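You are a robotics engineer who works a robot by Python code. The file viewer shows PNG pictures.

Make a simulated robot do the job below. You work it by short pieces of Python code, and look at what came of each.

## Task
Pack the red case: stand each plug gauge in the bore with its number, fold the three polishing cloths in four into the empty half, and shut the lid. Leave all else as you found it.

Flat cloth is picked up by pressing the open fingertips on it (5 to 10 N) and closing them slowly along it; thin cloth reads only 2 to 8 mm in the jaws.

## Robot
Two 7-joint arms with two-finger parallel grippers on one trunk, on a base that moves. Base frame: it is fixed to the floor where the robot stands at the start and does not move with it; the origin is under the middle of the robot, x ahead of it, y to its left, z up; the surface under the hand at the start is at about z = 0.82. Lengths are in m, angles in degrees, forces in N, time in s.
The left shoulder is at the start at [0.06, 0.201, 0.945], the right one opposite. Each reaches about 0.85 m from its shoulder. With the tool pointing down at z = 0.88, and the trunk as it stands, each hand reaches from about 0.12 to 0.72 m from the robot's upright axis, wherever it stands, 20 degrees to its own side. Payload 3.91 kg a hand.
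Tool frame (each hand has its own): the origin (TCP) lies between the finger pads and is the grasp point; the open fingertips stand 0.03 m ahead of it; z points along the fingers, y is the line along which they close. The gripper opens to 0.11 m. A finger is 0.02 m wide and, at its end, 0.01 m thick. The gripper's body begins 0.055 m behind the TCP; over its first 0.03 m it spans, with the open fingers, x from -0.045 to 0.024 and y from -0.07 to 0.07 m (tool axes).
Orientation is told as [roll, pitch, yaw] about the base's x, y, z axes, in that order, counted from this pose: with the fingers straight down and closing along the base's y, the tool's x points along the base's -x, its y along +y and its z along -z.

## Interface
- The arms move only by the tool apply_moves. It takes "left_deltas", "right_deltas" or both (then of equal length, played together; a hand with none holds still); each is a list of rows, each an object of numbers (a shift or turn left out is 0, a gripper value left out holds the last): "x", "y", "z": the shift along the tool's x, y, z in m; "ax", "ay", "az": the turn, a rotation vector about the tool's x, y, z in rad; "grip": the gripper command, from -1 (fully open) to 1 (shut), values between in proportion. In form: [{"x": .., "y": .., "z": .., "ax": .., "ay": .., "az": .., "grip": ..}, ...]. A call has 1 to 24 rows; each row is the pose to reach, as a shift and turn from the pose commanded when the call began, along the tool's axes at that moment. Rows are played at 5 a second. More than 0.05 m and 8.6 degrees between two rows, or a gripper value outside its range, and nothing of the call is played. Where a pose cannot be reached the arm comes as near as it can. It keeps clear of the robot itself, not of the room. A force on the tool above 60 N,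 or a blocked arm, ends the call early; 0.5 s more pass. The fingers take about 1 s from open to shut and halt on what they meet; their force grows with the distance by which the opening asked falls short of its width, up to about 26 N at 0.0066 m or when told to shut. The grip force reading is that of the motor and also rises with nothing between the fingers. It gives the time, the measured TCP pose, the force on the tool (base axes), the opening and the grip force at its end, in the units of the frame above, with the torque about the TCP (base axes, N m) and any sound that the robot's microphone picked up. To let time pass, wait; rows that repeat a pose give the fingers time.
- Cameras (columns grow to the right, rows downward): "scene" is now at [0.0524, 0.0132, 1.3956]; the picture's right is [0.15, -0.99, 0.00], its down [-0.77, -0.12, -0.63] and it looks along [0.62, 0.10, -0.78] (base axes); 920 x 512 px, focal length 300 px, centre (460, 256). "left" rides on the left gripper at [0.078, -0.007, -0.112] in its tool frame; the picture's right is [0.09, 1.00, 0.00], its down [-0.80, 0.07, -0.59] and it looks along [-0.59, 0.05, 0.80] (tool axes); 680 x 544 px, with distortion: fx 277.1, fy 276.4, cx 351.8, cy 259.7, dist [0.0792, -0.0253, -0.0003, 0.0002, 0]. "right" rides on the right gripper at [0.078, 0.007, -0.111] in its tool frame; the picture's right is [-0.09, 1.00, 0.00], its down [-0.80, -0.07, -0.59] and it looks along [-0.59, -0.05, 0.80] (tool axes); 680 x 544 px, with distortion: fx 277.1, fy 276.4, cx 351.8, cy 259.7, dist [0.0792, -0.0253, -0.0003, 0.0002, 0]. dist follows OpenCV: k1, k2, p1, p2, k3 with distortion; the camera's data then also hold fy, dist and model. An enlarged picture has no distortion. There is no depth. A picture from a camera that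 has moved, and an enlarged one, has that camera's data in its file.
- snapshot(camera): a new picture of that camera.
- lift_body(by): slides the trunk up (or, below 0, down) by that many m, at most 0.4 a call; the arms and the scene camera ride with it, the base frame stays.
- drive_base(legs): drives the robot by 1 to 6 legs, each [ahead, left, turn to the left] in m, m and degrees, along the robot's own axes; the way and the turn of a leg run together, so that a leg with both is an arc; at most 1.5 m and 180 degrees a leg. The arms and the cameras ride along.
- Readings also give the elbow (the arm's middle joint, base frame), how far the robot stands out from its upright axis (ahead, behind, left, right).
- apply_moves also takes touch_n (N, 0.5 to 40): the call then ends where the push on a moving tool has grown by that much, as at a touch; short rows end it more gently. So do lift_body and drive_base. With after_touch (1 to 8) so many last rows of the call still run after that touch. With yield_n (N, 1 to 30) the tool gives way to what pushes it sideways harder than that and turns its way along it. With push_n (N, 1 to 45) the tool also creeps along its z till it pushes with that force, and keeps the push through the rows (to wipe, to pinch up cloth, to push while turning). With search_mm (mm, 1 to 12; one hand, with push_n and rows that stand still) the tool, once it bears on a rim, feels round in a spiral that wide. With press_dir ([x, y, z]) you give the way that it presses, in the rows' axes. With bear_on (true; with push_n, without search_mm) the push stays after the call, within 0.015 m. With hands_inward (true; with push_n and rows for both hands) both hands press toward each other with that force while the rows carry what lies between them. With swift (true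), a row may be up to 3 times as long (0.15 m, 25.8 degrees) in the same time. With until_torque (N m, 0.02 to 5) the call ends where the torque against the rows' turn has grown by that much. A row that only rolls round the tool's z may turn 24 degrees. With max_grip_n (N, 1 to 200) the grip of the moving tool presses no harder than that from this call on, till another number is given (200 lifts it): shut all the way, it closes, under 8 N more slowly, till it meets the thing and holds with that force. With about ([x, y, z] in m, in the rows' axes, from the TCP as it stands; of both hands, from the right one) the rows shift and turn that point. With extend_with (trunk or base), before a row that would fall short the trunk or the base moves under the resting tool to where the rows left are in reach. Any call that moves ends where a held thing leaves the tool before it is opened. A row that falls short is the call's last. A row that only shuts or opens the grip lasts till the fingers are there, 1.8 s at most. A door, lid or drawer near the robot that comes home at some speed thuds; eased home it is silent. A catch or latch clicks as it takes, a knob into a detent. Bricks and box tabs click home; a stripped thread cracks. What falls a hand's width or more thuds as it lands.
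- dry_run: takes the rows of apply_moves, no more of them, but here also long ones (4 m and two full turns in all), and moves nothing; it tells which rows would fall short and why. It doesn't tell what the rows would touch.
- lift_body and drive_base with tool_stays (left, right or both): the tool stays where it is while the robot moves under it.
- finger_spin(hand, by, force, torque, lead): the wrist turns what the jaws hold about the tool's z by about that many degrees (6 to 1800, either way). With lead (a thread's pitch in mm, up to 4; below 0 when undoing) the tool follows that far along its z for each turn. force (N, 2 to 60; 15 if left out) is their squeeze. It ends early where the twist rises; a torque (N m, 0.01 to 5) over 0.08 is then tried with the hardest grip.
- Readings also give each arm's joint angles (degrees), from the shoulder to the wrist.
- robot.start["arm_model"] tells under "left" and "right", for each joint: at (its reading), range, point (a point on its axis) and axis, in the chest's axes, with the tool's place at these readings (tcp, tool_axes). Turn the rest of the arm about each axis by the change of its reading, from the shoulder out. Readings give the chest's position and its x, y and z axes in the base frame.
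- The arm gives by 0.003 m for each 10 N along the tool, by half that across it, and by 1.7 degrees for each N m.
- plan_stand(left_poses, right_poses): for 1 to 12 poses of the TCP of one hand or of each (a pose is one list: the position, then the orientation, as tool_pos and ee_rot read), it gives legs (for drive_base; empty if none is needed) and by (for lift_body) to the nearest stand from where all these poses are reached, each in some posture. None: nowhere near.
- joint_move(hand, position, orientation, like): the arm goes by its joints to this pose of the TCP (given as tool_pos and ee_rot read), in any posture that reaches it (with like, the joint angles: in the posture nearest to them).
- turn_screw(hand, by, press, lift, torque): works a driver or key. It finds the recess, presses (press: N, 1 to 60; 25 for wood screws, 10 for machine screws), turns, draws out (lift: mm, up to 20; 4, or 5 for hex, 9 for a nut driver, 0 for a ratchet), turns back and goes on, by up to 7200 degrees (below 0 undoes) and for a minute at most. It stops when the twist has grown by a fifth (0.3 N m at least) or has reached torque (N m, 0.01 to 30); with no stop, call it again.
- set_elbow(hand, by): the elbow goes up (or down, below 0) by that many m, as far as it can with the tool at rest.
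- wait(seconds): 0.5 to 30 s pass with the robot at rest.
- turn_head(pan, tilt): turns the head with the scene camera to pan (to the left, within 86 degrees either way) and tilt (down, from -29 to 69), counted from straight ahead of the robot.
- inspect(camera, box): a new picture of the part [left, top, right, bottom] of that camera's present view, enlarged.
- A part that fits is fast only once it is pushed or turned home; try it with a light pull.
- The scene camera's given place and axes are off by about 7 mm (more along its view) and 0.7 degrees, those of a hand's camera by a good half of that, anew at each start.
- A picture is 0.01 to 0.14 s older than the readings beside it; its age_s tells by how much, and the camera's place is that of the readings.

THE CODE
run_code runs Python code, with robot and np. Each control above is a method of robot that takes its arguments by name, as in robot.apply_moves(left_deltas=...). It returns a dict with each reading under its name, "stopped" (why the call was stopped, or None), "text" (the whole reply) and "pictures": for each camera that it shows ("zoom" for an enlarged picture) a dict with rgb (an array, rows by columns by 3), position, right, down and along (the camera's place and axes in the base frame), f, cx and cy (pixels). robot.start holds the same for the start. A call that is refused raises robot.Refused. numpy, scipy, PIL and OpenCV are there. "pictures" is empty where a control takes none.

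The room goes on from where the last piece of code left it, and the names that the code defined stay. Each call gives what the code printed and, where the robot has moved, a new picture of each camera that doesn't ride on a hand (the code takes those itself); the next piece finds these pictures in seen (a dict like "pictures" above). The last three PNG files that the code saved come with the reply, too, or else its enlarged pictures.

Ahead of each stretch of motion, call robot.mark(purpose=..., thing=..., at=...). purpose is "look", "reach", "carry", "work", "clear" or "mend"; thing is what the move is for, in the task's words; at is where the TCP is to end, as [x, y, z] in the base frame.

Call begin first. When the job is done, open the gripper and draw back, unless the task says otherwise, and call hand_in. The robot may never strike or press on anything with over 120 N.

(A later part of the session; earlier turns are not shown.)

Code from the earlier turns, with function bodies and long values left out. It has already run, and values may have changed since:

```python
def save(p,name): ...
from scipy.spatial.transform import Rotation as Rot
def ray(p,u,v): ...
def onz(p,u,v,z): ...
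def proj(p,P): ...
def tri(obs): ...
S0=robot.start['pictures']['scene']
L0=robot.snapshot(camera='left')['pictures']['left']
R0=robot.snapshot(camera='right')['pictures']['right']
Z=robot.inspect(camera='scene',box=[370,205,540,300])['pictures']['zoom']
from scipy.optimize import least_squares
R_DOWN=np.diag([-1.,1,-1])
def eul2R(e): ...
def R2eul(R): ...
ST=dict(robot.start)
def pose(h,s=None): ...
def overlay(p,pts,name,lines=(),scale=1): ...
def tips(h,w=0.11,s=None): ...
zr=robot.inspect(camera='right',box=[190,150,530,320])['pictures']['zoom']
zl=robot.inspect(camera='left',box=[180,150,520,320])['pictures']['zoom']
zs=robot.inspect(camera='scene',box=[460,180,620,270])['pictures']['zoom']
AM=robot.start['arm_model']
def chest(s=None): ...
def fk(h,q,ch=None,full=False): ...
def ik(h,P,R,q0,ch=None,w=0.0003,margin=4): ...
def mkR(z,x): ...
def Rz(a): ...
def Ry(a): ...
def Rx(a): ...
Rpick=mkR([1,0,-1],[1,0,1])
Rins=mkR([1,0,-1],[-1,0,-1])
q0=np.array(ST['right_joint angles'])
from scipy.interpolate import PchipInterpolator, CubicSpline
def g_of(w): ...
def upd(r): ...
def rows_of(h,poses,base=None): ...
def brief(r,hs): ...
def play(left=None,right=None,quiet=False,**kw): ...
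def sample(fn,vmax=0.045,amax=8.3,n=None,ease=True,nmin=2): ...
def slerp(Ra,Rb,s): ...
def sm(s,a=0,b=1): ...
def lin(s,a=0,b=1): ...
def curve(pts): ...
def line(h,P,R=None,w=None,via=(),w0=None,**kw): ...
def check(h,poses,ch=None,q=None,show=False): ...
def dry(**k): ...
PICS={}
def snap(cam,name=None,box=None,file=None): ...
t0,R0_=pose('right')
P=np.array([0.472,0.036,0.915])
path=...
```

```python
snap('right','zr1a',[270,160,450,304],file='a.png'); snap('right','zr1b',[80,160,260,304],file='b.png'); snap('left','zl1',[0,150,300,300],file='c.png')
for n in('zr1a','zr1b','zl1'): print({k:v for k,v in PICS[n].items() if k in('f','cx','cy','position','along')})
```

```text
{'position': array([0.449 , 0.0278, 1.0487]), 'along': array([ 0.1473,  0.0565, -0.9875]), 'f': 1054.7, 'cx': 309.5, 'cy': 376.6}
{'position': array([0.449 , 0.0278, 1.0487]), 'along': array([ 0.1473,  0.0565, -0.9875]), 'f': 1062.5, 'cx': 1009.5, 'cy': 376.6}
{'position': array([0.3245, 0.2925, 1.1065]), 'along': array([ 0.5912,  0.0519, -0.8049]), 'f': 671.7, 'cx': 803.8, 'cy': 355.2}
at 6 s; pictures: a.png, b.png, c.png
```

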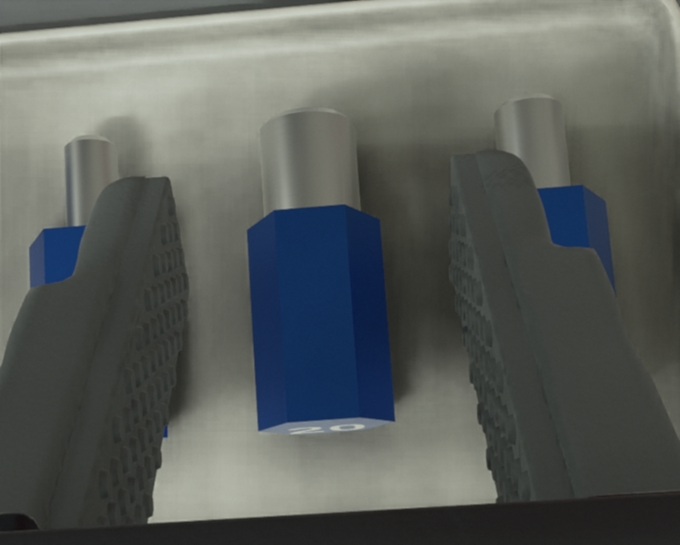

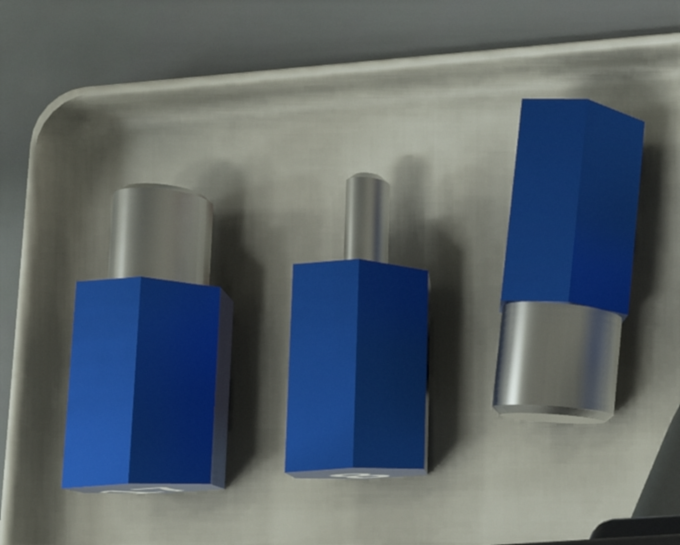

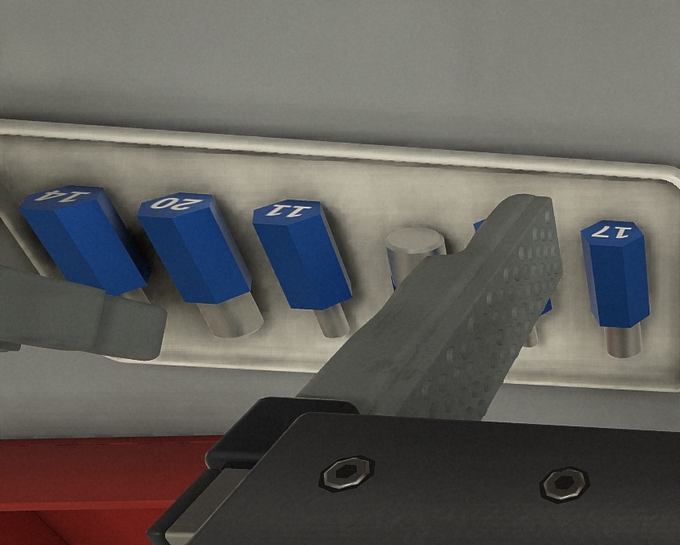

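```python
CAL={c:np.zeros(6) for c in('scene','left','right')}
def cor(p,cal=None):
    cal=cal or CAL; k=cal[p['cam']]; q=dict(p)
    M=np.c_[p['right'],p['down'],p['along']]
    q['position']=np.array(p['position'])+M@k[:3]
    M=M@Rot.from_rotvec(k[3:]).as_matrix()
    q['right'],q['down'],q['along']=M.T
    return q
VA={'L':0,'TL':60,'TR':120,'R':180,'BR':240,'BL':300}
def gv(g,end,v,Rh,Lh,z0):
    x,y,yaw=g; a=np.array([np.cos(yaw),np.sin(yaw),0]); l=np.array([-a[1],a[0],0]); th=np.radians(VA[v])
    return np.array([x,y,z0])+a*(Lh if end=='P' else 0)+Rh*(np.cos(th)*l+np.sin(th)*np.array([0,0,1]))
GO=[]
def add(pic,g,s):
    for it in s.split(';'):
        e,v,u,w=it.split(); GO.append((pic,g,e,v,float(u),float(w)))
add('zr1a',20,'P L 247 229;P TL 274 210;P TR 346 204;P R 380 219;N L 258 430;N TL 286 422;N TR 359 417;N R 395 421')
add('zr1a',11,'P L 29 246;P TL 44 228'); add('zr1a',14,'P TR 583 185;P R 606 201')
add('zr1b',17,'P TL 77 282;P TR 142 277;P R 219 287;N TL 63 488;N TR 130 484;N R 211 485')
add('zr1b',8,'P TL 293 264;P TR 358 259;P R 428 270;N TL 285 472;N TR 353 468;N R 426 470')
add('zr1b',23,'N TR 523 99;N TL 588 99;N L 644 121;P TR 504 303;P TL 570 302;P L 628 315')
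add('zl1',17,'N TL 630 246;N TR 593 247;N L 644 229;N R 581 232;P TL 633 327;P TR 600 327')
add('zl1',11,'N TR 253 224;N TL 290 224;N L 321 211;P TL 326 309;P TR 291 308;P L 352 295')
add('zl1',20,'N TR 138 217;N TL 174 217;N L 208 204;P TR 184 302;P TL 217 304;P L 250 290')
add('zl1',14,'N TR 22 211;N TL 58 211;N L 97 197')
add('zr0',14,'N TR 406 190;N TL 440 189;N R 390 183;N L 453 177;P TR 407 274;P TL 439 272')
add('zr0',20,'N TR 515 182;N R 494 173;P TR 509 266')
add('zr0',11,'N TR 624 173;N TL 659 171;N L 667 158')
add('Z0',20,'N TL 575 317;N TR 608 318;N L 558 334;N R 624 337;N BL 571 350;N BR 605 353;P TL 586 240;P TR 616 242')
add('Z0',14,'N TL 683 329;N TR 717 331;N L 666 345;N R 733 349;P TL 692 253;P TR 722 255')
add('Z0',17,'N TL 156 267;N TR 187 269;N L 140 284;N R 200 288;P TL 176 195;P TR 207 197')
add('Z0',23,'N TR 393 167;N TL 423 170;N L 439 190')
# points fixed to a hand: (pic, hand pose, tool point, u, v)
HP_R0=PICS['R0']['hand'];HP_R1=PICS['R1']['hand'];HP_L0=PICS['L0']['hand']
TO=[('zr0',HP_R0,(1,-.055),120,225),('zr0',HP_R0,(1,.055),539,193),('zr0',HP_R0,(-1,-.055),137,285),('zr0',HP_R0,(-1,.055),531,254),
    ('zr1a',HP_R1,(1,-.01955),169,177),('zr1a',HP_R1,(1,.01955),452,155),
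    ('zl0',HP_L0,(1,-.055),129,189),('zl0',HP_L0,(1,.055),550,221),('zl0',HP_L0,(-1,.055),531,280),('zl0',HP_L0,(-1,-.055),138,251),
    ('zs0',HP_R0,(1,.055),203,411)]
GN=[17,8,23,11,20,14]
PO=[]  # free points: (name,pic,u,v)
PI={}
def BA(verbose=True):
    global CAL,GP,GEO,PT
    names=sorted({o[0] for o in PO})
    def unpack(x):
        cal={c:x[6*i:6*i+6] for i,c in enumerate(('scene','left','right'))}
        g={n:x[18+3*i:21+3*i] for i,n in enumerate(GN)}
        return cal,g,x[36:41],{n:x[41+3*i:44+3*i] for i,n in enumerate(names)}
    def res(x):
        cal,g,(Rh,Lh,z0,hw,dy),pt=unpack(x); r=[]; cp={}
        def P(n):
            if n not in cp: cp[n]=cor(PICS[n],cal)
            return cp[n]
        for pic,n,e,v,u,w in GO: r+=list((proj(P(pic),gv(g[n],e,v,Rh,Lh,z0))-[u,w])/2)
        for pic,(t,R),(sx,y),u,w in TO: r+=list((proj(P(pic),t+R@[sx*hw,y+np.sign(y)*dy,.03])-[u,w])/3)
        for n,pic,u,w in PO: r+=list((proj(P(pic),pt[n])-[u,w])/1.5)
        for c,s in(('scene',1),('left',.6),('right',.6)): r+=list(cal[c]/(np.array([.004,.004,.006,.007,.007,.007])*s))
        r+=[(hw-.009)/.001,dy/.001]
        return np.array(r)
    x0=np.r_[np.zeros(18),np.ravel([[.466,.22,0],[.466,.171,0],[.54,.125,np.pi],[.466,.081,0],[.466,.036,0],[.466,-.01,0]]),[.014,.042,.838,.009,0],np.ravel([PI[n] for n in names])]
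    s=least_squares(res,x0,loss='soft_l1',x_scale=0.001)
    CAL,GP,GEO,PT=unpack(s.x); r=res(s.x)
    if verbose:
        print('rms',np.sqrt(np.mean(r**2)))
        for c in CAL: print(c,CAL[c][:3]*1000,np.degrees(CAL[c][3:]))
        for n in GN: print(n,GP[n][:2],np.degrees(GP[n][2]).round(1))
        print('Rh,Lh,z0,hw,dy',GEO)
        for n in PT: print(n,PT[n])
        obs=GO+TO+PO
        for i,o in enumerate(obs):
            if np.abs(r[2*i:2*i+2]).max()>2: print('  outlier',[a for a in o if not isinstance(a,tuple) or not isinstance(a[0],np.ndarray)],r[2*i:2*i+2])
BA()
```

```text
rms 0.7120121568170696
scene [-3.6551  1.2343  5.1966] [-0.2027 -0.0833  0.0359]
left [1.2019 1.8524 4.1012] [-0.0764  0.0836  0.272 ]
right [-1.1992  2.1021  2.615 ] [ 0.1584  0.1678 -0.3336]
17 [0.4677 0.2228] 0.8
8 [0.4681 0.1768] 0.6
23 [0.5411 0.1299] 175.5
11 [0.4692 0.0835] 1.4
20 [0.4694 0.0379] 0.4
14 [ 0.4698 -0.0084] 0.3
Rh,Lh,z0,hw,dy [0.0139 0.0422 0.8336 0.0095 0.001 ]
  outlier ['zl1', 17, 'N', 'TL', 630.0, 246.0] [-3.0266  0.2094]
  outlier ['zl1', 17, 'N', 'L', 644.0, 229.0] [0.7519 2.8953]
  outlier ['zl1', 14, 'N', 'TR', 22.0, 211.0] [-0.8416 -2.1209]
  outlier ['Z0', 17, 'N', 'TL', 156.0, 267.0] [-2.1904 -0.1395]
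  outlier ['Z0', 17, 'N', 'TR', 187.0, 269.0] [-2.1608  0.5855]
at 6 s; pictures: none, as the robot has not moved
```

```python
def grasp_pose(n,aN=0.003,h=0.0184):
    x,y,yaw=GP[n]; a=np.array([np.cos(yaw),np.sin(yaw),0])
    return np.array([x,y,GEO[2]+h])+aN*a, Rz(np.degrees(yaw))@Rpick
P,R=grasp_pose(20); print(P)
robot.mark(purpose='reach',thing='plug gauge 20',at=P.tolist())
rows=[(P+[0,0,.05],R,.0342),(P+[0,0,.032],R,.0342),(P+[0,0,.018],R,.0342),(P+[0,0,.007],R,.0342),(P,R,.0342)]
r=play(right=rows)
snap('right','zr2',[240,130,480,322],file='a.png')
```

```text
[0.4724 0.0379 0.852 ]
t=7.1 stop=None
  right p=[0.4715, 0.0377, 0.8522] e=[0.3, 45.3, -179.2] F=[-0.4, 0.9, 0.8] w=0.0340 gf=0.1 q=[-24, 45, 24, 113, -101, 55, -64]
  right joints allow a turn about the tool's z of: [240.0, -110.0]
at 7 s; pictures: scene, a.png
```

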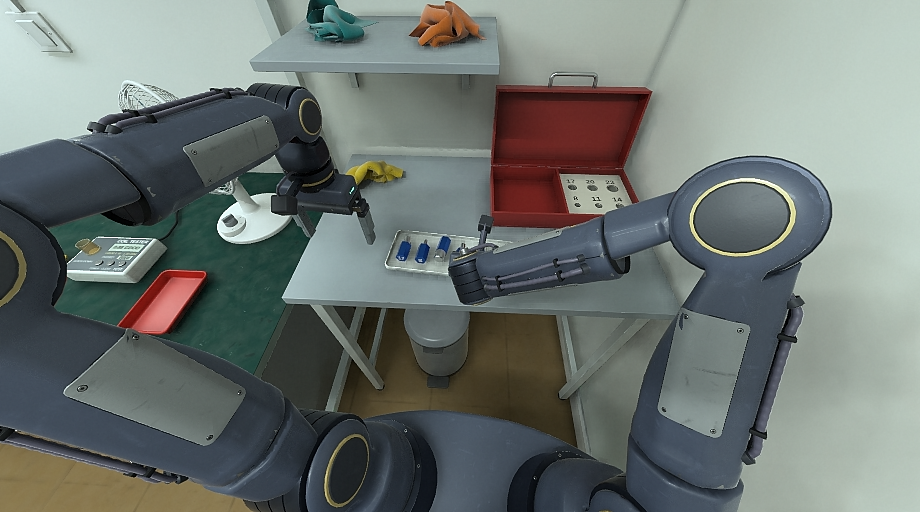

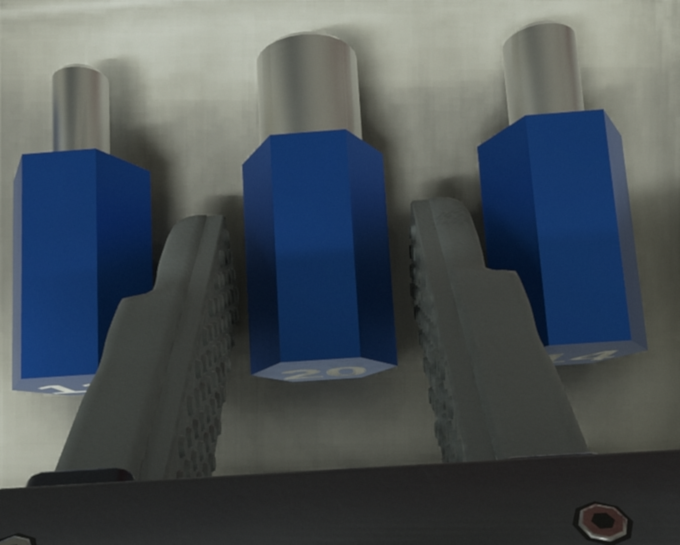

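```python
add('zr2',20,'P L 243 163;P TL 271 135;P TR 345 129;P R 383 152;N L 251 375;N TL 280 362;N TR 361 357;N R 397 366')
add('zr2',11,'P TL 22 154;P TR 95 148;P R 151 171;N TL 20 378')
add('zr2',14,'P L 477 147;P TL 527 115;P TR 603 109;N TR 630 340;N R 648 350')
BA()
r=play(right=[(P,R,0.0)])
snap('right','zr3',[240,130,480,322],file='a.png'); snap('scene','Zcase2',[485,150,650,240],file='b.png')
```

```text
rms 0.7042340758902244
scene [-3.7881  1.3849  5.3595] [-0.1698 -0.0589  0.0443]
left [1.3524 1.8164 3.8574] [-0.112   0.0104  0.2625]
right [-0.8102  1.9266  2.4407] [ 0.1017  0.0856 -0.3473]
17 [0.4674 0.2224] 0.8
8 [0.4679 0.1764] 0.6
23 [0.5408 0.1296] 175.5
11 [0.4688 0.0839] 0.7
20 [0.4692 0.0378] 0.4
14 [ 0.4695 -0.0085] 0.4
Rh,Lh,z0,hw,dy [0.0138 0.0422 0.8343 0.0095 0.001 ]
  outlier ['zl1', 17, 'N', 'TL', 630.0, 246.0] [-3.3392  0.2497]
  outlier ['zl1', 17, 'N', 'L', 644.0, 229.0] [0.4693 2.9242]
  outlier ['zl1', 14, 'N', 'TR', 22.0, 211.0] [-0.9772 -2.1388]
  outlier ['zr0', 11, 'N', 'TR', 624.0, 173.0] [ 2.57  -0.178]
  outlier ['zr0', 11, 'N', 'TL', 659.0, 171.0] [ 2.0831 -0.6503]
  outlier ['Z0', 17, 'N', 'TL', 156.0, 267.0] [-2.2054 -0.1385]
  outlier ['Z0', 17, 'N', 'TR', 187.0, 269.0] [-2.1666  0.5882]
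t=7.9 stop=None
  right p=[0.4726, 0.0375, 0.8524] e=[0.2, 45.1, -179.8] F=[0.1, 0.1, 3.0] w=0.0266 gf=26.4 q=[-24, 45, 24, 113, -101, 55, -64]
  right joints allow a turn about the tool's z of: [240.0, -110.0]
at 8 s; pictures: scene, a.png, b.png
```

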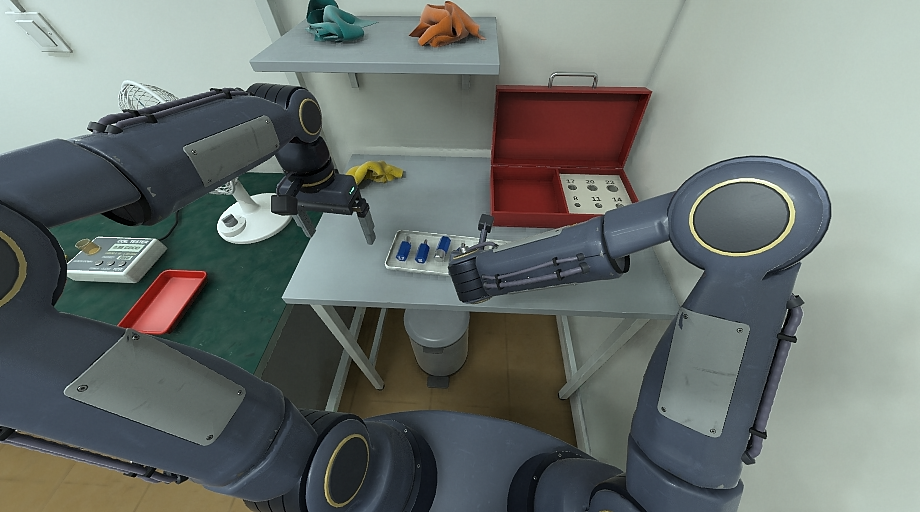

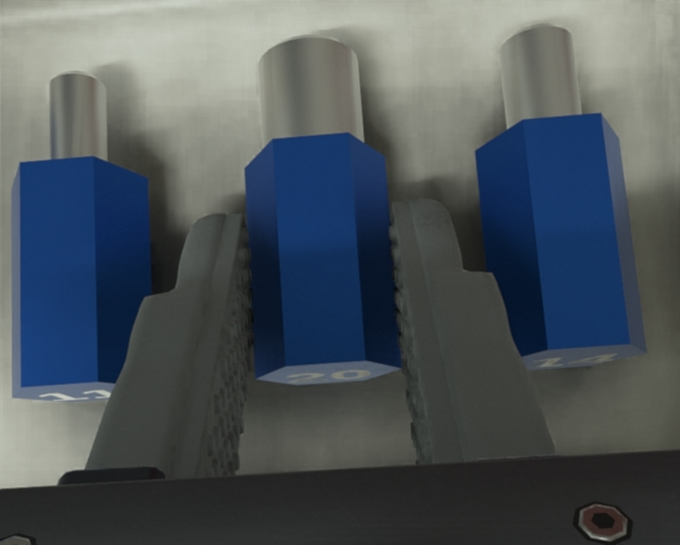

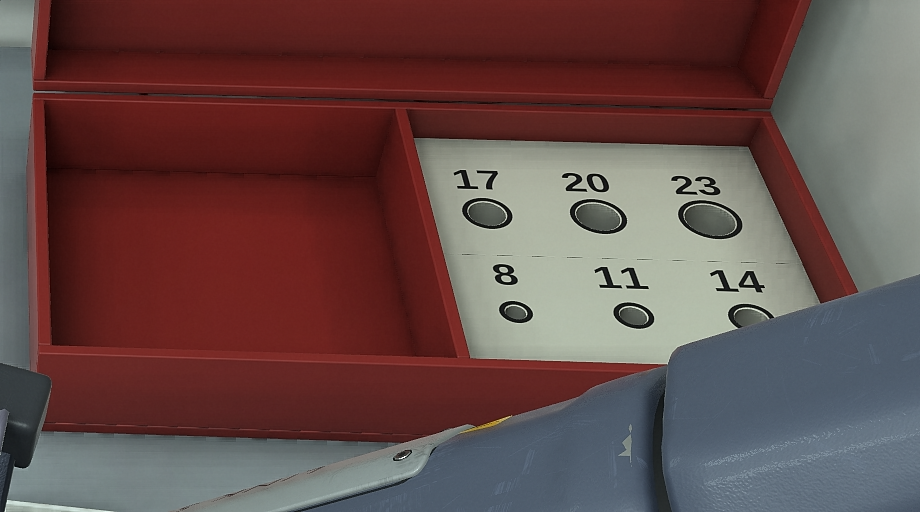

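```python
c=cor(PICS['Zcase2']); R1c=cor(PICS['R1'])
print('FL top',tri([(c,38,354),(R1c,359,52)]))
print('FL bottom',onz(R1c,364,103,.82),onz(c,50,431,.82),onz(c,400,442,.82))
for z in(0.875,0.88,0.885):
    print(z,[onz(c,u,v,z) for u,v in[(38,354),(33,97),(770,112),(469,359),(408,110),(660,372)]])
# insert height: back edge of the insert lies under the inner back rim
for z in(0.85,0.855,0.86):
    print(z,'ins back',onz(c,415,138,z),onz(c,749,147,z))
print('rim inner back',onz(c,409,109,.88),onz(c,761,118,.88))
for z in (0.82,0.825,0.83): print('floor back',z,onz(c,48,170,z),onz(c,375,177,z))
print('rim inner back',onz(c,45,100,.88),onz(c,395,109,.88))
# in-hand pose
t,R_=pose('right'); x,y,yaw=GP[20]
print('N in tool',R_.T@(np.array([x,y,GEO[2]])-t),'axis',R_.T@[np.cos(yaw),np.sin(yaw),0])
z3=cor(PICS['zr2']); print('pin tip',onz(z3,307,34,GEO[2]+0.009),onz(z3,258,62,GEO[2]),onz(z3,356,57,GEO[2]))
```

```text
FL top (array([0.6485, 0.025 , 0.8406]), [array([-0.3,  0. ]), array([ 0.1, -0.1])])
FL bottom [0.62  0.023 0.82 ] [0.6188 0.0149 0.82  ] [ 0.6369 -0.149   0.82  ]
0.875 [array([0.6114, 0.0244, 0.875 ]), array([0.8043, 0.0441, 0.875 ]), array([ 0.8491, -0.3317,  0.875 ]), array([ 0.6375, -0.1657,  0.875 ]), array([ 0.8225, -0.1478,  0.875 ]), array([ 0.6419, -0.2486,  0.875 ])]
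0.88 [array([0.606 , 0.0244, 0.88  ]), array([0.797 , 0.0438, 0.88  ]), array([ 0.8414, -0.3283,  0.88  ]), array([ 0.6319, -0.1639,  0.88  ]), array([ 0.815 , -0.1462,  0.88  ]), array([ 0.6362, -0.246 ,  0.88  ])]
0.885 [array([0.6006, 0.0243, 0.885 ]), array([0.7897, 0.0435, 0.885 ]), array([ 0.8337, -0.3249,  0.885 ]), array([ 0.6262, -0.1621,  0.885 ]), array([ 0.8076, -0.1446,  0.885 ]), array([ 0.6305, -0.2434,  0.885 ])]
0.85 ins back [ 0.835  -0.1583  0.85  ] [ 0.854 -0.332  0.85 ]
0.855 ins back [ 0.8278 -0.1567  0.855 ] [ 0.8466 -0.3288  0.855 ]
0.86 ins back [ 0.8206 -0.1551  0.86  ] [ 0.8392 -0.3256  0.86  ]
rim inner back [ 0.816  -0.1468  0.88  ] [ 0.8354 -0.3228  0.88  ]
floor back 0.82 [0.8181 0.0327 0.82  ] [ 0.8393 -0.1447  0.82  ]
floor back 0.825 [0.8114 0.0325 0.825 ] [ 0.8324 -0.1432  0.825 ]
floor back 0.83 [0.8047 0.0324 0.83  ] [ 0.8255 -0.1418  0.83  ]
rim inner back [0.7954 0.0375 0.88  ] [ 0.8149 -0.1397  0.88  ]
N in tool [-0.0152 -0.0003  0.0103] axis [ 0.7059 -0.0058  0.7083]
pin tip [0.5326 0.0375 0.8433] [0.5328 0.0481 0.8343] [0.5324 0.0283 0.8343]
at 8 s; pictures: none, as the robot has not moved
```

```python
ZI=0.851
BORE={n:onz(c,u,v,ZI) for n,(u,v) in {17:(487,213),20:(598,216),23:(710,219),8:(516,312),11:(633,315),14:(751,318)}.items()}
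print(BORE)
GL=0.064
def align(a,b):
    v=np.cross(a,b); s=np.linalg.norm(v)
    return np.eye(3) if s<1e-9 else Rot.from_rotvec(v/s*np.arctan2(s,a@b)).as_matrix()
def inhand(n):
    t,R_=pose('right'); x,y,yaw=GP[n]
    N=R_.T@(np.array([x,y,GEO[2]])-t); a=R_.T@np.array([np.cos(yaw),np.sin(yaw),0]); return N,a
def ins_pose(tip,N,a,yaw=6,Rb=None):
    R=Rz(yaw)@Rins if Rb is None else Rb; R=align(R@a,np.array([0,0,-1.]))@R
    return np.array(tip)-R@(N+a*GL),R
def carry_path(P,R,ztop=0.955):
    t,Ra=pose('right')
    rv=Rot.from_matrix(Ra.T@R).as_rotvec(); ang=np.linalg.norm(rv); ax=rv/ang
    if ax[2]<0: ax=-ax; ang=2*np.pi-ang
    rows=[(t+[0,0,.012],Ra),(t+[0,0,.036],Ra)]
    n=22; w=np.ones(n); w[-1]=.6; w[0]=.8; cs=np.cumsum(w)/w.sum()
    for s in cs:
        xy=t+(P-t)*sm(s,0.02,1)
        z=t[2]+.036+(ztop-t[2]-.036)*(1-(1-lin(s,0,.45))**2)+(P[2]-ztop)*sm(s,.72,1)
        rows.append((np.array([xy[0],xy[1],z]),Ra@Rot.from_rotvec(ax*ang*s).as_matrix()))
    print('roll',np.degrees(ang),'per row',np.degrees(ang)/w.sum())
    return rows
N,a=inhand(20)
P,R=ins_pose(BORE[20]+[0,0,.025],N,a); print(P,R2eul(R))
path=carry_path(P,R,0.96); check('right',path); dry(right=path)
robot.mark(purpose='carry',thing='plug gauge 20',at=(P-[0,0,.047]).tolist())
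r=play(right=path)
snap('right','R4',file='a.png'); snap('right','zr4',[210,90,490,314],file='b.png'); snap('scene','Zcase4',[530,140,680,225],file='c.png')
```

```text
{17: array([ 0.7755, -0.1908,  0.851 ]), 20: array([ 0.7816, -0.2461,  0.851 ]), 23: array([ 0.7878, -0.3016,  0.851 ]), 8: array([ 0.7014, -0.1987,  0.851 ]), 11: array([ 0.7078, -0.2538,  0.851 ]), 14: array([ 0.7142, -0.3091,  0.851 ])}
[ 0.7636 -0.2476  0.9366] [  0.4707 -44.8997   5.6674]
roll 176.13514790628844 per row 8.23061438814432
check right n 24 err 0.0000 0.0 maxstep 7 [ 12.  51.  24.  54. -44.  37.   9.]
dry: every row is in reach
t=13.7 stop=None
  right p=[0.7654, -0.2465, 0.9352] e=[0.8, -44.7, 5.5] F=[-0.4, 1.1, -0.6] w=0.0266 gf=26.2 q=[11, 51, 23, 54, -43, 37, 8]
  right joints allow a turn about the tool's z of: [210.0, -190.0]
at 14 s; pictures: scene, a.png, b.png, c.png
```

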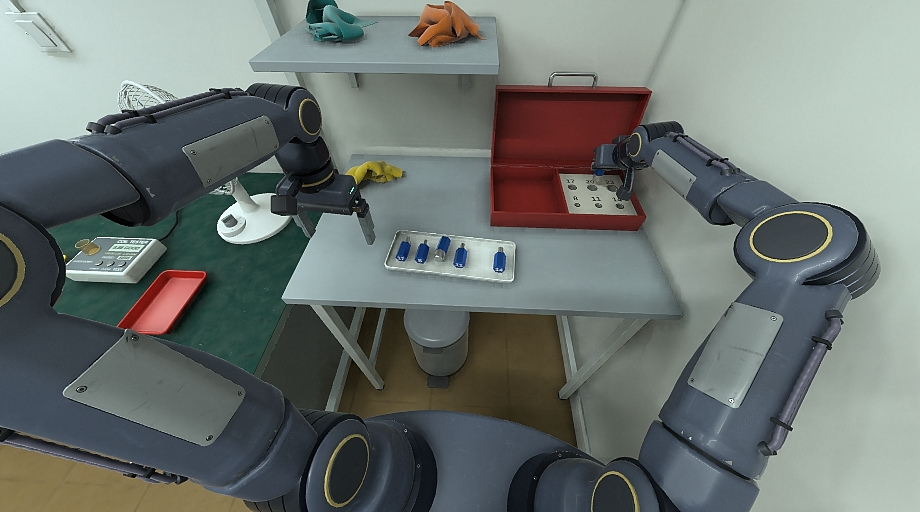

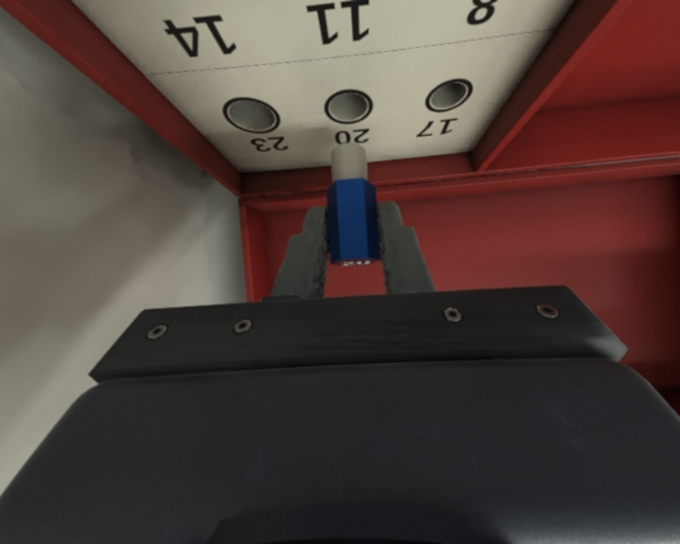

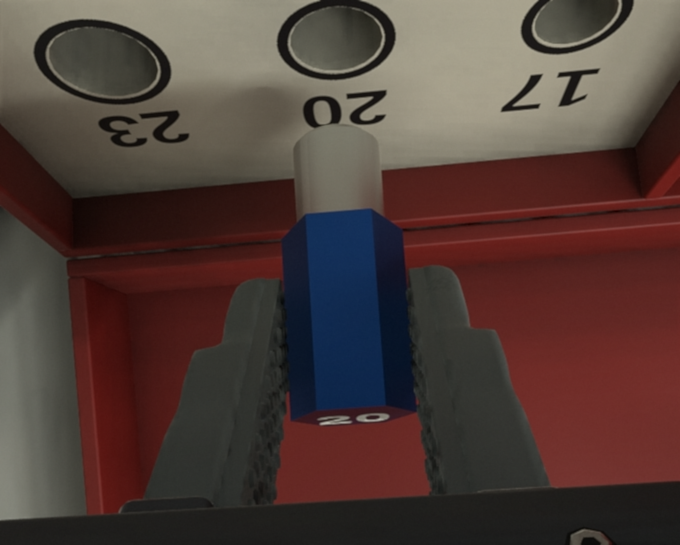

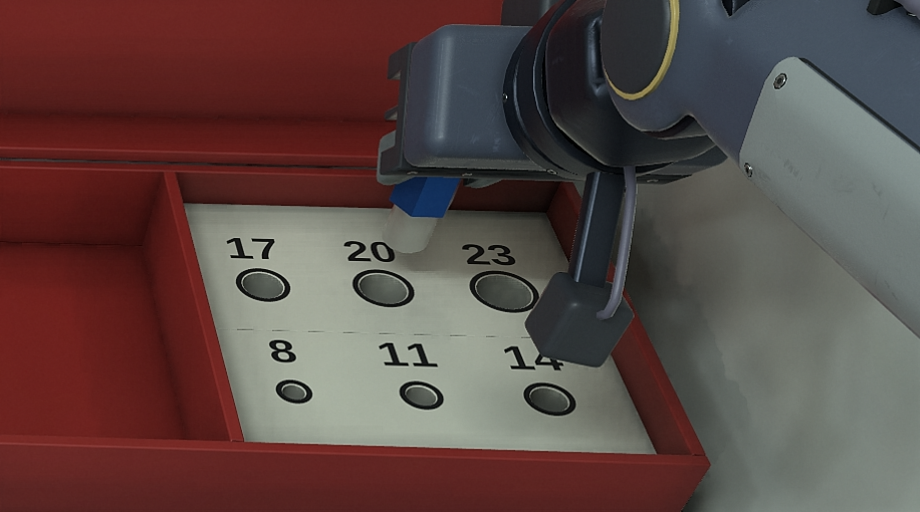

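```python
from scipy.ndimage import map_coordinates, gaussian_filter
def ring(pic,C,r0,z=None,verbose=False):
    """outer edge of a bore's black ring -> centre pixel, centre on plane, radius"""
    p=cor(PICS[pic]) if isinstance(pic,str) else pic; g=gaussian_filter(np.asarray(p['rgb']).astype(float).mean(2),0.6); C=np.array(C,float); r=r0
    if z is not None: C[2]=z
    for it,span in enumerate((.004,.002,.0012)):
        pts=[]
        for th in np.linspace(0,2*np.pi,48,endpoint=False):
            d=np.array([np.cos(th),np.sin(th),0]); rr=np.linspace(r-span,r+span,61)
            uv=np.array([proj(p,C+d*x) for x in rr])
            if uv.min()<1 or uv[:,0].max()>g.shape[1]-2 or uv[:,1].max()>g.shape[0]-2: continue
            v=map_coordinates(g,[uv[:,1]-.5,uv[:,0]-.5],order=1); dv=np.gradient(v)
            ok=[i for i in range(1,60) if dv[i]>=dv[i-1] and dv[i]>=dv[i+1] and dv[i]>.55*dv.max()]
            if ok and v.max()-v.min()>30: pts.append((C+d*rr[ok[-1]])[:2])
        pts=np.array(pts)
        s=least_squares(lambda x:np.linalg.norm(pts-x[:2],axis=1)-x[2],[C[0],C[1],r],loss='cauchy',f_scale=.0002,x_scale=.001)
        C[:2]=s.x[:2]; r=s.x[2]
    if verbose: print(pic,C,round(r,5),len(pts),'med res',np.median(np.abs(s.fun)).round(5))
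    return proj(p,C),C,r
snap('right','zr4b',[205,20,495,252],file='a.png')
for n in BORE: PI['b%d'%n]=BORE[n]
for pic,ns in(('Zcase2',[17,20,23,8,11]),('Zcase4',[17,20,23,8,11,14]),('zr4b',[17,20,23])):
    for n in ns:
        C=BORE[n]
        if pic=='zr4b': C=onz(cor(PICS[pic]),*proj(cor(PICS[pic]),onz(cor(PICS['R4']),*{17:(449,95),20:(349,106),23:(251,115)}[n],ZI)),ZI)
        uv,C,rr=ring(pic,C,n/2000+.0035,verbose=True); PO.append(('b%d'%n,pic,*uv))
BA()
```

```text
Zcase2 [ 0.7753 -0.1909  0.851 ] 0.0123 48 med res 0.00012
Zcase2 [ 0.7813 -0.2463  0.851 ] 0.01381 48 med res 0.00013
Zcase2 [ 0.7874 -0.3016  0.851 ] 0.01531 48 med res 0.00014
Zcase2 [ 0.7014 -0.1988  0.851 ] 0.00774 48 med res 0.0001
Zcase2 [ 0.7075 -0.2541  0.851 ] 0.00928 48 med res 0.0001
Zcase4 [ 0.7752 -0.1909  0.851 ] 0.01235 48 med res 0.0001
Zcase4 [ 0.7813 -0.2462  0.851 ] 0.01384 48 med res 0.00011
Zcase4 [ 0.7873 -0.3016  0.851 ] 0.01538 48 med res 0.00016
Zcase4 [ 0.7014 -0.1988  0.851 ] 0.00782 48 med res 9e-05
Zcase4 [ 0.7074 -0.2541  0.851 ] 0.00927 48 med res 9e-05
Zcase4 [ 0.7136 -0.3095  0.851 ] 0.01087 48 med res 8e-05
zr4b [ 0.7724 -0.1886  0.851 ] 0.01218 48 med res 6e-05
zr4b [ 0.7782 -0.2432  0.851 ] 0.01365 48 med res 4e-05
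zr4b [ 0.7839 -0.2979  0.851 ] 0.01517 48 med res 5e-05
rms 0.6721013867515488
scene [-2.235   0.4345  6.9084] [-0.2678 -0.1796  0.119 ]
left [1.2843 1.7097 4.5425] [-0.1122  0.026   0.2833]
right [-0.8545  1.8002  3.2776] [ 0.121   0.1001 -0.3258]
17 [0.4678 0.2224] 0.8
8 [0.4683 0.1763] 0.6
23 [0.5411 0.1296] 175.5
11 [0.4692 0.0839] 0.7
20 [0.4695 0.0378] 0.4
14 [ 0.4698 -0.0085] 0.4
Rh,Lh,z0,hw,dy [0.0138 0.0422 0.8336 0.0095 0.0008]
b11 [ 0.6754 -0.2404  0.8758]
b14 [ 0.7977 -0.3505  0.7799]
b17 [ 0.7713 -0.1894  0.8522]
b20 [ 0.7749 -0.2435  0.8537]
b23 [ 0.7696 -0.2935  0.8618]
b8 [ 0.6911 -0.195   0.858 ]
  outlier ['zl1', 17, 'N', 'TL', 630.0, 246.0] [-3.3924  0.2737]
  outlier ['zl1', 17, 'N', 'L', 644.0, 229.0] [0.4051 2.9524]
  outlier ['zl1', 14, 'N', 'TR', 22.0, 211.0] [-0.9639 -2.1425]
  outlier ['zr0', 11, 'N', 'TR', 624.0, 173.0] [ 2.5676 -0.2201]
  outlier ['zr0', 11, 'N', 'TL', 659.0, 171.0] [ 2.071  -0.6921]
  outlier ['Z0', 17, 'N', 'TL', 156.0, 267.0] [-2.2942  0.0027]
  outlier ['Z0', 17, 'N', 'TR', 187.0, 269.0] [-2.2583  0.7178]
at 14 s; pictures: a.png
```

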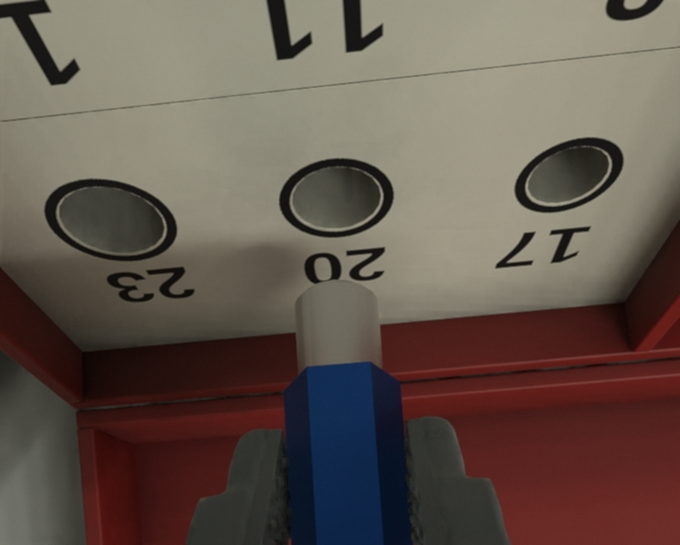

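```python
import inspect as _i
EXTRA=[]
def BA(verbose=True):
    global CAL,GP,GEO,PT
    names=sorted({o[0] for o in PO})
    def unpack(x):
        cal={c:x[6*i:6*i+6] for i,c in enumerate(('scene','left','right'))}
        g={n:x[18+3*i:21+3*i] for i,n in enumerate(GN)}
        return cal,g,x[36:41],{n:x[41+3*i:44+3*i] for i,n in enumerate(names)}
    def res(x):
        cal,g,(Rh,Lh,z0,hw,dy),pt=unpack(x); r=[]; cp={}
        def P(n):
            if n not in cp: cp[n]=cor(PICS[n],cal)
            return cp[n]
        for pic,n,e,v,u,w in GO: r+=list((proj(P(pic),gv(g[n],e,v,Rh,Lh,z0))-[u,w])/2)
        for pic,(t,R),(sx,y),u,w in TO: r+=list((proj(P(pic),t+R@[sx*hw,y+np.sign(y)*dy,.03])-[u,w])/3)
        for n,pic,u,w in PO: r+=list((proj(P(pic),pt[n])-[u,w])/1.0)
        for c,s in(('scene',1),('left',.6),('right',.6)): r+=list(cal[c]/(np.array([.004,.004,.006,.007,.007,.007])*s))
        r+=[(hw-.009)/.001,dy/.001]
        zb=np.array([pt[n][2] for n in names if n[0]=='b']); r+=list((zb-zb.mean())/.0001)
        for f in EXTRA: r+=list(f(cal,pt))
        return np.array(r)
    x0=np.r_[np.ravel([CAL[c] for c in('scene','left','right')]),np.ravel([GP[n] for n in GN]),GEO,np.ravel([PI[n] for n in names])]
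    s=least_squares(res,x0,loss='soft_l1',x_scale=0.001)
    CAL,GP,GEO,PT=unpack(s.x); r=res(s.x)
    if verbose:
        print('rms',np.sqrt(np.mean(r**2)))
        for c in CAL: print(c,CAL[c][:3]*1000,np.degrees(CAL[c][3:]))
        print({n:np.r_[GP[n][:2],np.degrees(GP[n][2]).round(1)] for n in GN})
        print('Rh,Lh,z0,hw,dy',GEO)
        for n in PT: print(n,PT[n])
BA()
def hexfit(pic,obs,N0,a0):
    """pose of the held gauge in the tool frame from hex corners"""
    p=cor(PICS[pic]); t,R=p['hand']; Rh,Lh=GEO[:2]
    up0=np.cross(a0,[0,-1,0]); 
    if up0[2]>0: up0=-up0
    up0/=np.linalg.norm(up0); l0=np.cross(up0,a0); B0=np.c_[a0,l0,up0]
    def f(x):
        B=B0@Rot.from_rotvec(x[3:]).as_matrix(); r=[]
        for it in obs.split(';'):
            e,v,u,w=it.split(); th=np.radians(VA[v])
            Q=x[:3]+B@[Lh if e=='P' else 0,Rh*np.cos(th),Rh*np.sin(th)]
            r+=list(proj(p,t+R@Q)-[float(u),float(w)])
        return np.array(r)
    s=least_squares(f,np.r_[N0,0,0,0],x_scale=.001); B=B0@Rot.from_rotvec(s.x[3:]).as_matrix()
    print('hexfit N',s.x[:3],'a',B[:,0],'rot',np.degrees(s.x[3:]),'rms',np.sqrt(np.mean(s.fun**2)).round(2)); return s.x[:3],B[:,0]
hexfit('zr3','P L 245 167;P TL 274 139;P TR 348 133;P R 386 157;N L 256 379;N TL 285 367;N TR 365 361;N R 400 369',N,a)
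N2,a2=hexfit('zr4','P L 281 239;P TL 305 213;P TR 371 209;P R 402 229;N L 290 420;N TL 316 409;N TR 385 405;N R 416 411',N,a)
t,R_=pose('right')
for nn,aa in((N,a),(N2,a2)): print('tip',t+R_@(nn+aa*GL),'axis',R_@aa,'scene px',proj(cor(PICS['Zcase4']),t+R_@(nn+aa*GL)))
def circ(C,r,ax=(0,0,1),n=16):
    ax=np.array(ax,float); u=np.cross(ax,[0.3,1,0.1]);u/=np.linalg.norm(u); v=np.cross(ax,u)
    return [np.array(C)+r*(np.cos(q)*u+np.sin(q)*v) for q in np.linspace(0,2*np.pi,n,endpoint=False)]
pts=circ(t+R_@(N+a*GL),.01,R_@a)+circ(PT['b20'],.01)+circ(t+R_@(N+a*GEO[1]),.01,R_@a)
z=snap('scene',None,[585,168,615,196]); overlay(cor(z),pts,'a.png')
z=snap('right',None,[290,80,410,190]); overlay(cor(z),pts,'b.png')
```

```text
rms 0.6730383754239644
scene [0.276  0.5407 7.97  ] [-0.2545 -0.3859  0.0403]
left [1.2994 1.7841 4.3604] [-0.0862  0.0123  0.2606]
right [-0.8984  1.8604  2.9464] [ 0.106   0.1089 -0.3725]
{17: array([0.4675, 0.2223, 0.8   ]), 8: array([0.468 , 0.1763, 0.6   ]), 23: array([  0.5408,   0.1296, 175.5   ]), 11: array([0.469 , 0.0839, 0.7   ]), 20: array([0.4693, 0.0378, 0.4   ]), 14: array([ 0.4697, -0.0084,  0.4   ])}
Rh,Lh,z0,hw,dy [0.0138 0.0422 0.8339 0.0095 0.0009]
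b11 [ 0.7058 -0.2514  0.8506]
b14 [ 0.7118 -0.3063  0.8506]
b17 [ 0.7731 -0.1885  0.8506]
b20 [ 0.779  -0.2432  0.8506]
b23 [ 0.7848 -0.298   0.8506]
b8 [ 0.6999 -0.1966  0.8506]
hexfit N [-0.0154  0.0003  0.011 ] a [ 0.7096 -0.0023  0.7046] rot [ 0.1869 -0.3054 -0.2012] rms 0.58
hexfit N [-0.0148 -0.0005  0.011 ] a [ 0.7021 -0.0049  0.7121] rot [ 0.4298  0.3074 -0.0544] rms 0.37
tip [ 0.7832 -0.2447  0.8746] axis [-0.0039  0.0037 -1.    ] scene px [403.3856 240.422 ]
tip [ 0.7836 -0.2448  0.8738] axis [ 0.0014  0.0052 -1.    ] scene px [402.7714 241.1818]
at 14 s; pictures: a.png, b.png
```

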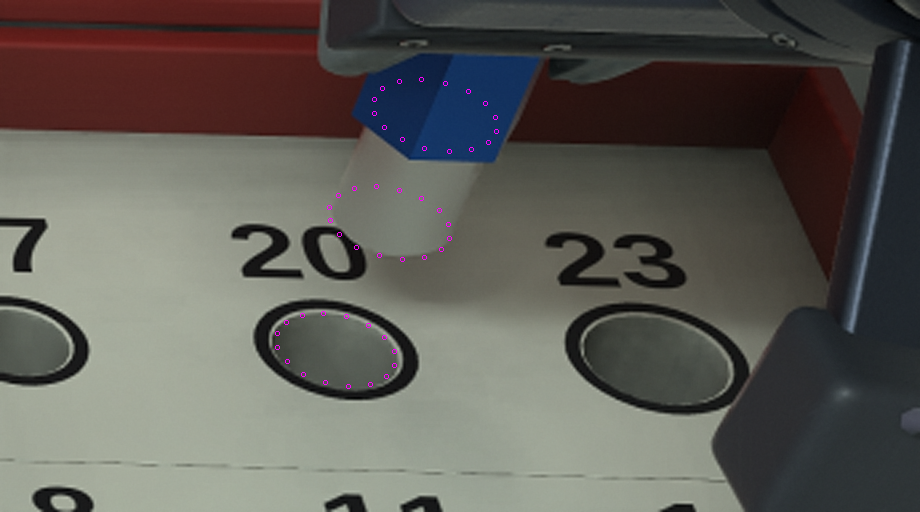

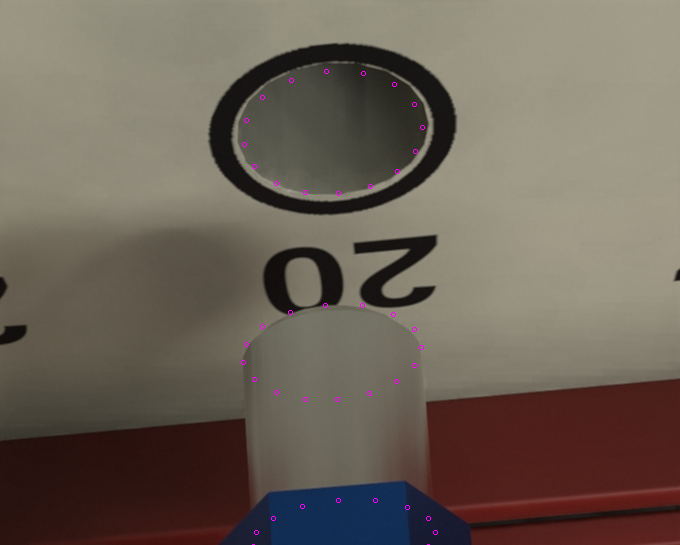

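```python
N,a=(N+N2)/2,(a+a2)/np.linalg.norm(a+a2)
BORE={n:PT['b%d'%n].copy() for n in BORE}
P,R=ins_pose(BORE[20]+[0,0,.003],N,a)
t,_=pose('right')
r=play(right=[(np.r_[P[:2],P[2]+.011],R),(P+[0,0,.003],R),(P,R)])
def showtip(n,N,a,file='a.png'):
    t,R_=pose('right'); tip=t+R_@(N+a*GL); print('tip-bore mm',(tip-BORE[n])*1000,'axis',R_@a)
    z=snap('right',None,[290,105,410,215]); overlay(cor(z),circ(tip-R_@a*.001,n/2000,R_@a)+circ(BORE[n],n/2000+.00365),file); return z
showtip(20,N,a)
u,v=proj(cor(PICS['S1']),BORE[20]); z=snap('scene',None,[u-15,v-16,u+15,v+10],file='b.png')
```

```text
t=14.6 stop=None
  right p=[0.7605, -0.2449, 0.9142] e=[0.1, -44.7, 6.0] F=[-0.4, 0.8, -0.4] w=0.0266 gf=25.7 q=[11, 51, 21, 58, -44, 33, 10]
  right joints allow a turn about the tool's z of: [210.0, -190.0]
tip-bore mm [-0.4256 -0.4126  2.5953] axis [-0.0004 -0.0042 -1.    ]
at 15 s; pictures: scene, a.png, b.png
```

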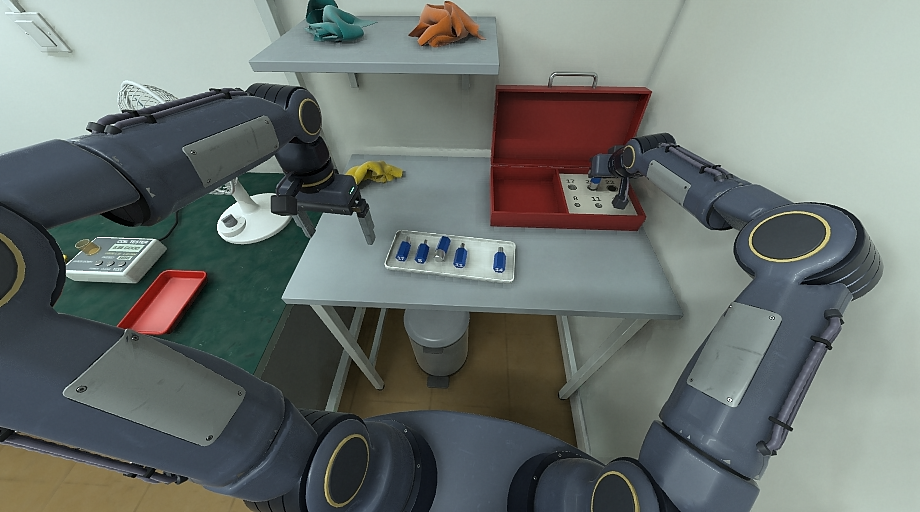

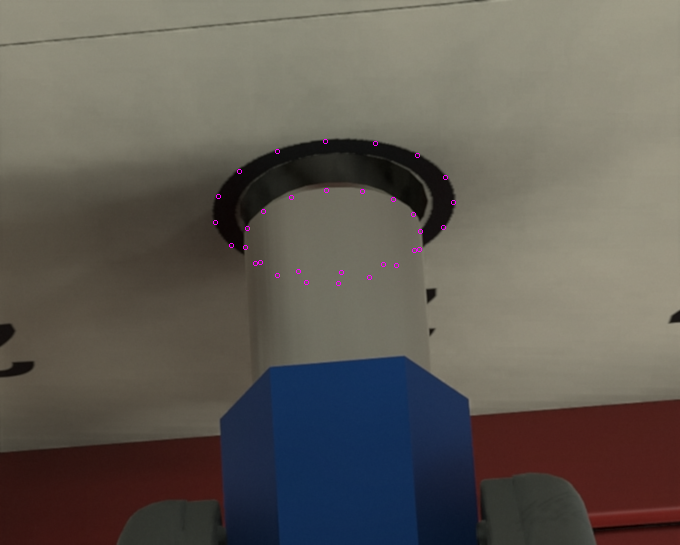

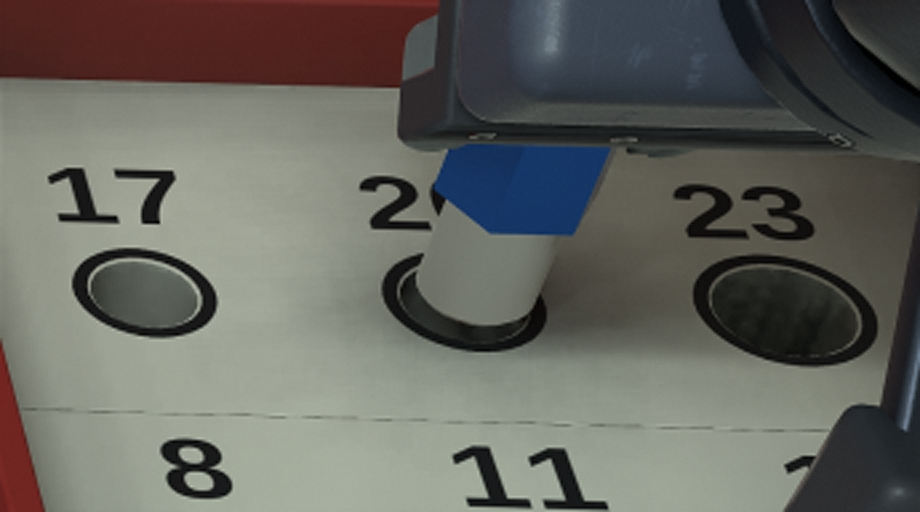

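```python
t,R_=pose('right')
P,R=ins_pose(BORE[20],N,a)
rows=[(np.r_[P[:2],P[2]-d],R) for d in(0.002,0.007,0.012,0.017,0.021,0.025)]
r=play(right=rows,touch_n=6)
showtip(20,N,a)
```

```text
t=16.3 stop=None
  right p=[0.7612, -0.2443, 0.8894] e=[0.7, -44.9, 5.6] F=[-0.4, 0.9, 4.2] w=0.0266 gf=25.8 q=[12, 52, 20, 59, -45, 30, 12]
  right joints allow a turn about the tool's z of: [220.0, -190.0]
tip-bore mm [  0.4398   0.667  -22.1438] axis [ 0.0023  0.0036 -1.    ]
at 16 s; pictures: scene, a.png
```

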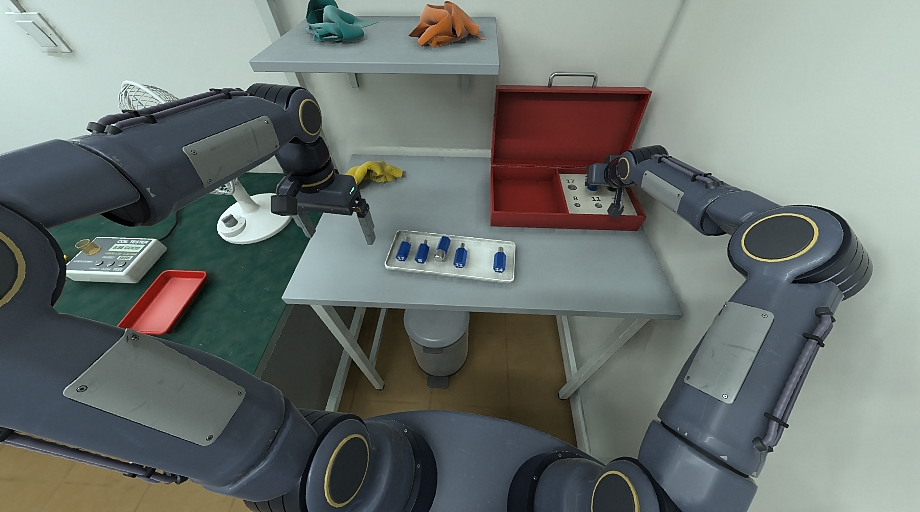

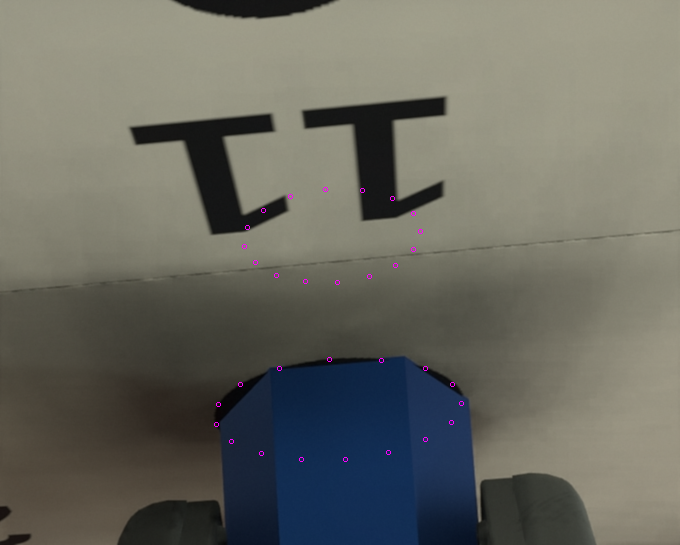

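```python
S=cor(PICS['S0']); Zs=cor(PICS['Zshelf0']); Zy=cor(PICS['Zyel0']); Zc=cor(PICS['Zcase0'])
BL=onz(Zy,189,138,.82); BM=onz(Zy,900,155,.82); FL=onz(S,283,297,.82); FR=onz(S,682,314,.82)
print(BL,BM,FL,FR,np.degrees(np.arctan2(FR[0]-FL[0],FL[1]-FR[1])))
ex=np.array([np.cos(np.radians(6.2)),np.sin(np.radians(6.2)),0]); ey=np.array([-ex[1],ex[0],0])
def onplane(p,u,v,P0,n):
    o,d=ray(p,u,v); return o+d*((np.array(P0)-o)@n)/(d@n)
for gap in(0,.03,.06):
    W=BL+ex*gap; b=onplane(Zs,839,56,W,ex); print(gap,'shelf back right',b,'front R',onz(Zs,851,211,b[2]),'front L',onz(Zs,31,202,b[2]),'bracket',onplane(Zs,742,295,W,ex))
    print('   under edge',onplane(Zs,850,246,onz(Zs,851,211,b[2]),ex))
print('fan base',onz(S,250,220,.80),onz(S,290,215,.80))
print('yellow',[onz(Zy,u,v,.825) for u,v in[(470,272),(476,225),(365,305),(215,312),(150,255)]])
```

```text
[0.881  0.5128 0.82  ] [0.9262 0.0973 0.82  ] [0.3321 0.4547 0.82  ] [ 0.4233 -0.3959  0.82  ] 6.118564340451595
0 shelf back right [0.9291 0.0704 1.1908] front R [0.6429 0.0398 1.1908] front L [0.5929 0.479  1.1908] bracket [0.9219 0.1372 1.0297]
   under edge [0.643  0.0387 1.174 ]
0.03 shelf back right [0.9591 0.0723 1.184 ] front R [0.663  0.0407 1.184 ] front L [0.6113 0.4949 1.184 ] bracket [0.9516 0.1414 1.0173]
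   under edge [0.6632 0.0396 1.1666]
0.06 shelf back right [0.989  0.0743 1.1772] front R [0.6832 0.0416 1.1772] front L [0.6297 0.5109 1.1772] bracket [0.9813 0.1457 1.005 ]
   under edge [0.6833 0.0405 1.1593]
fan base [0.5588 0.6917 0.8   ] [0.5947 0.5909 0.8   ]
yellow [array([0.776 , 0.3111, 0.825 ]), array([0.8171, 0.3194, 0.825 ]), array([0.7404, 0.358 , 0.825 ]), array([0.723, 0.434, 0.825]), array([0.7643, 0.4871, 0.825 ])]
at 16 s; pictures: none, as the robot has not moved
```

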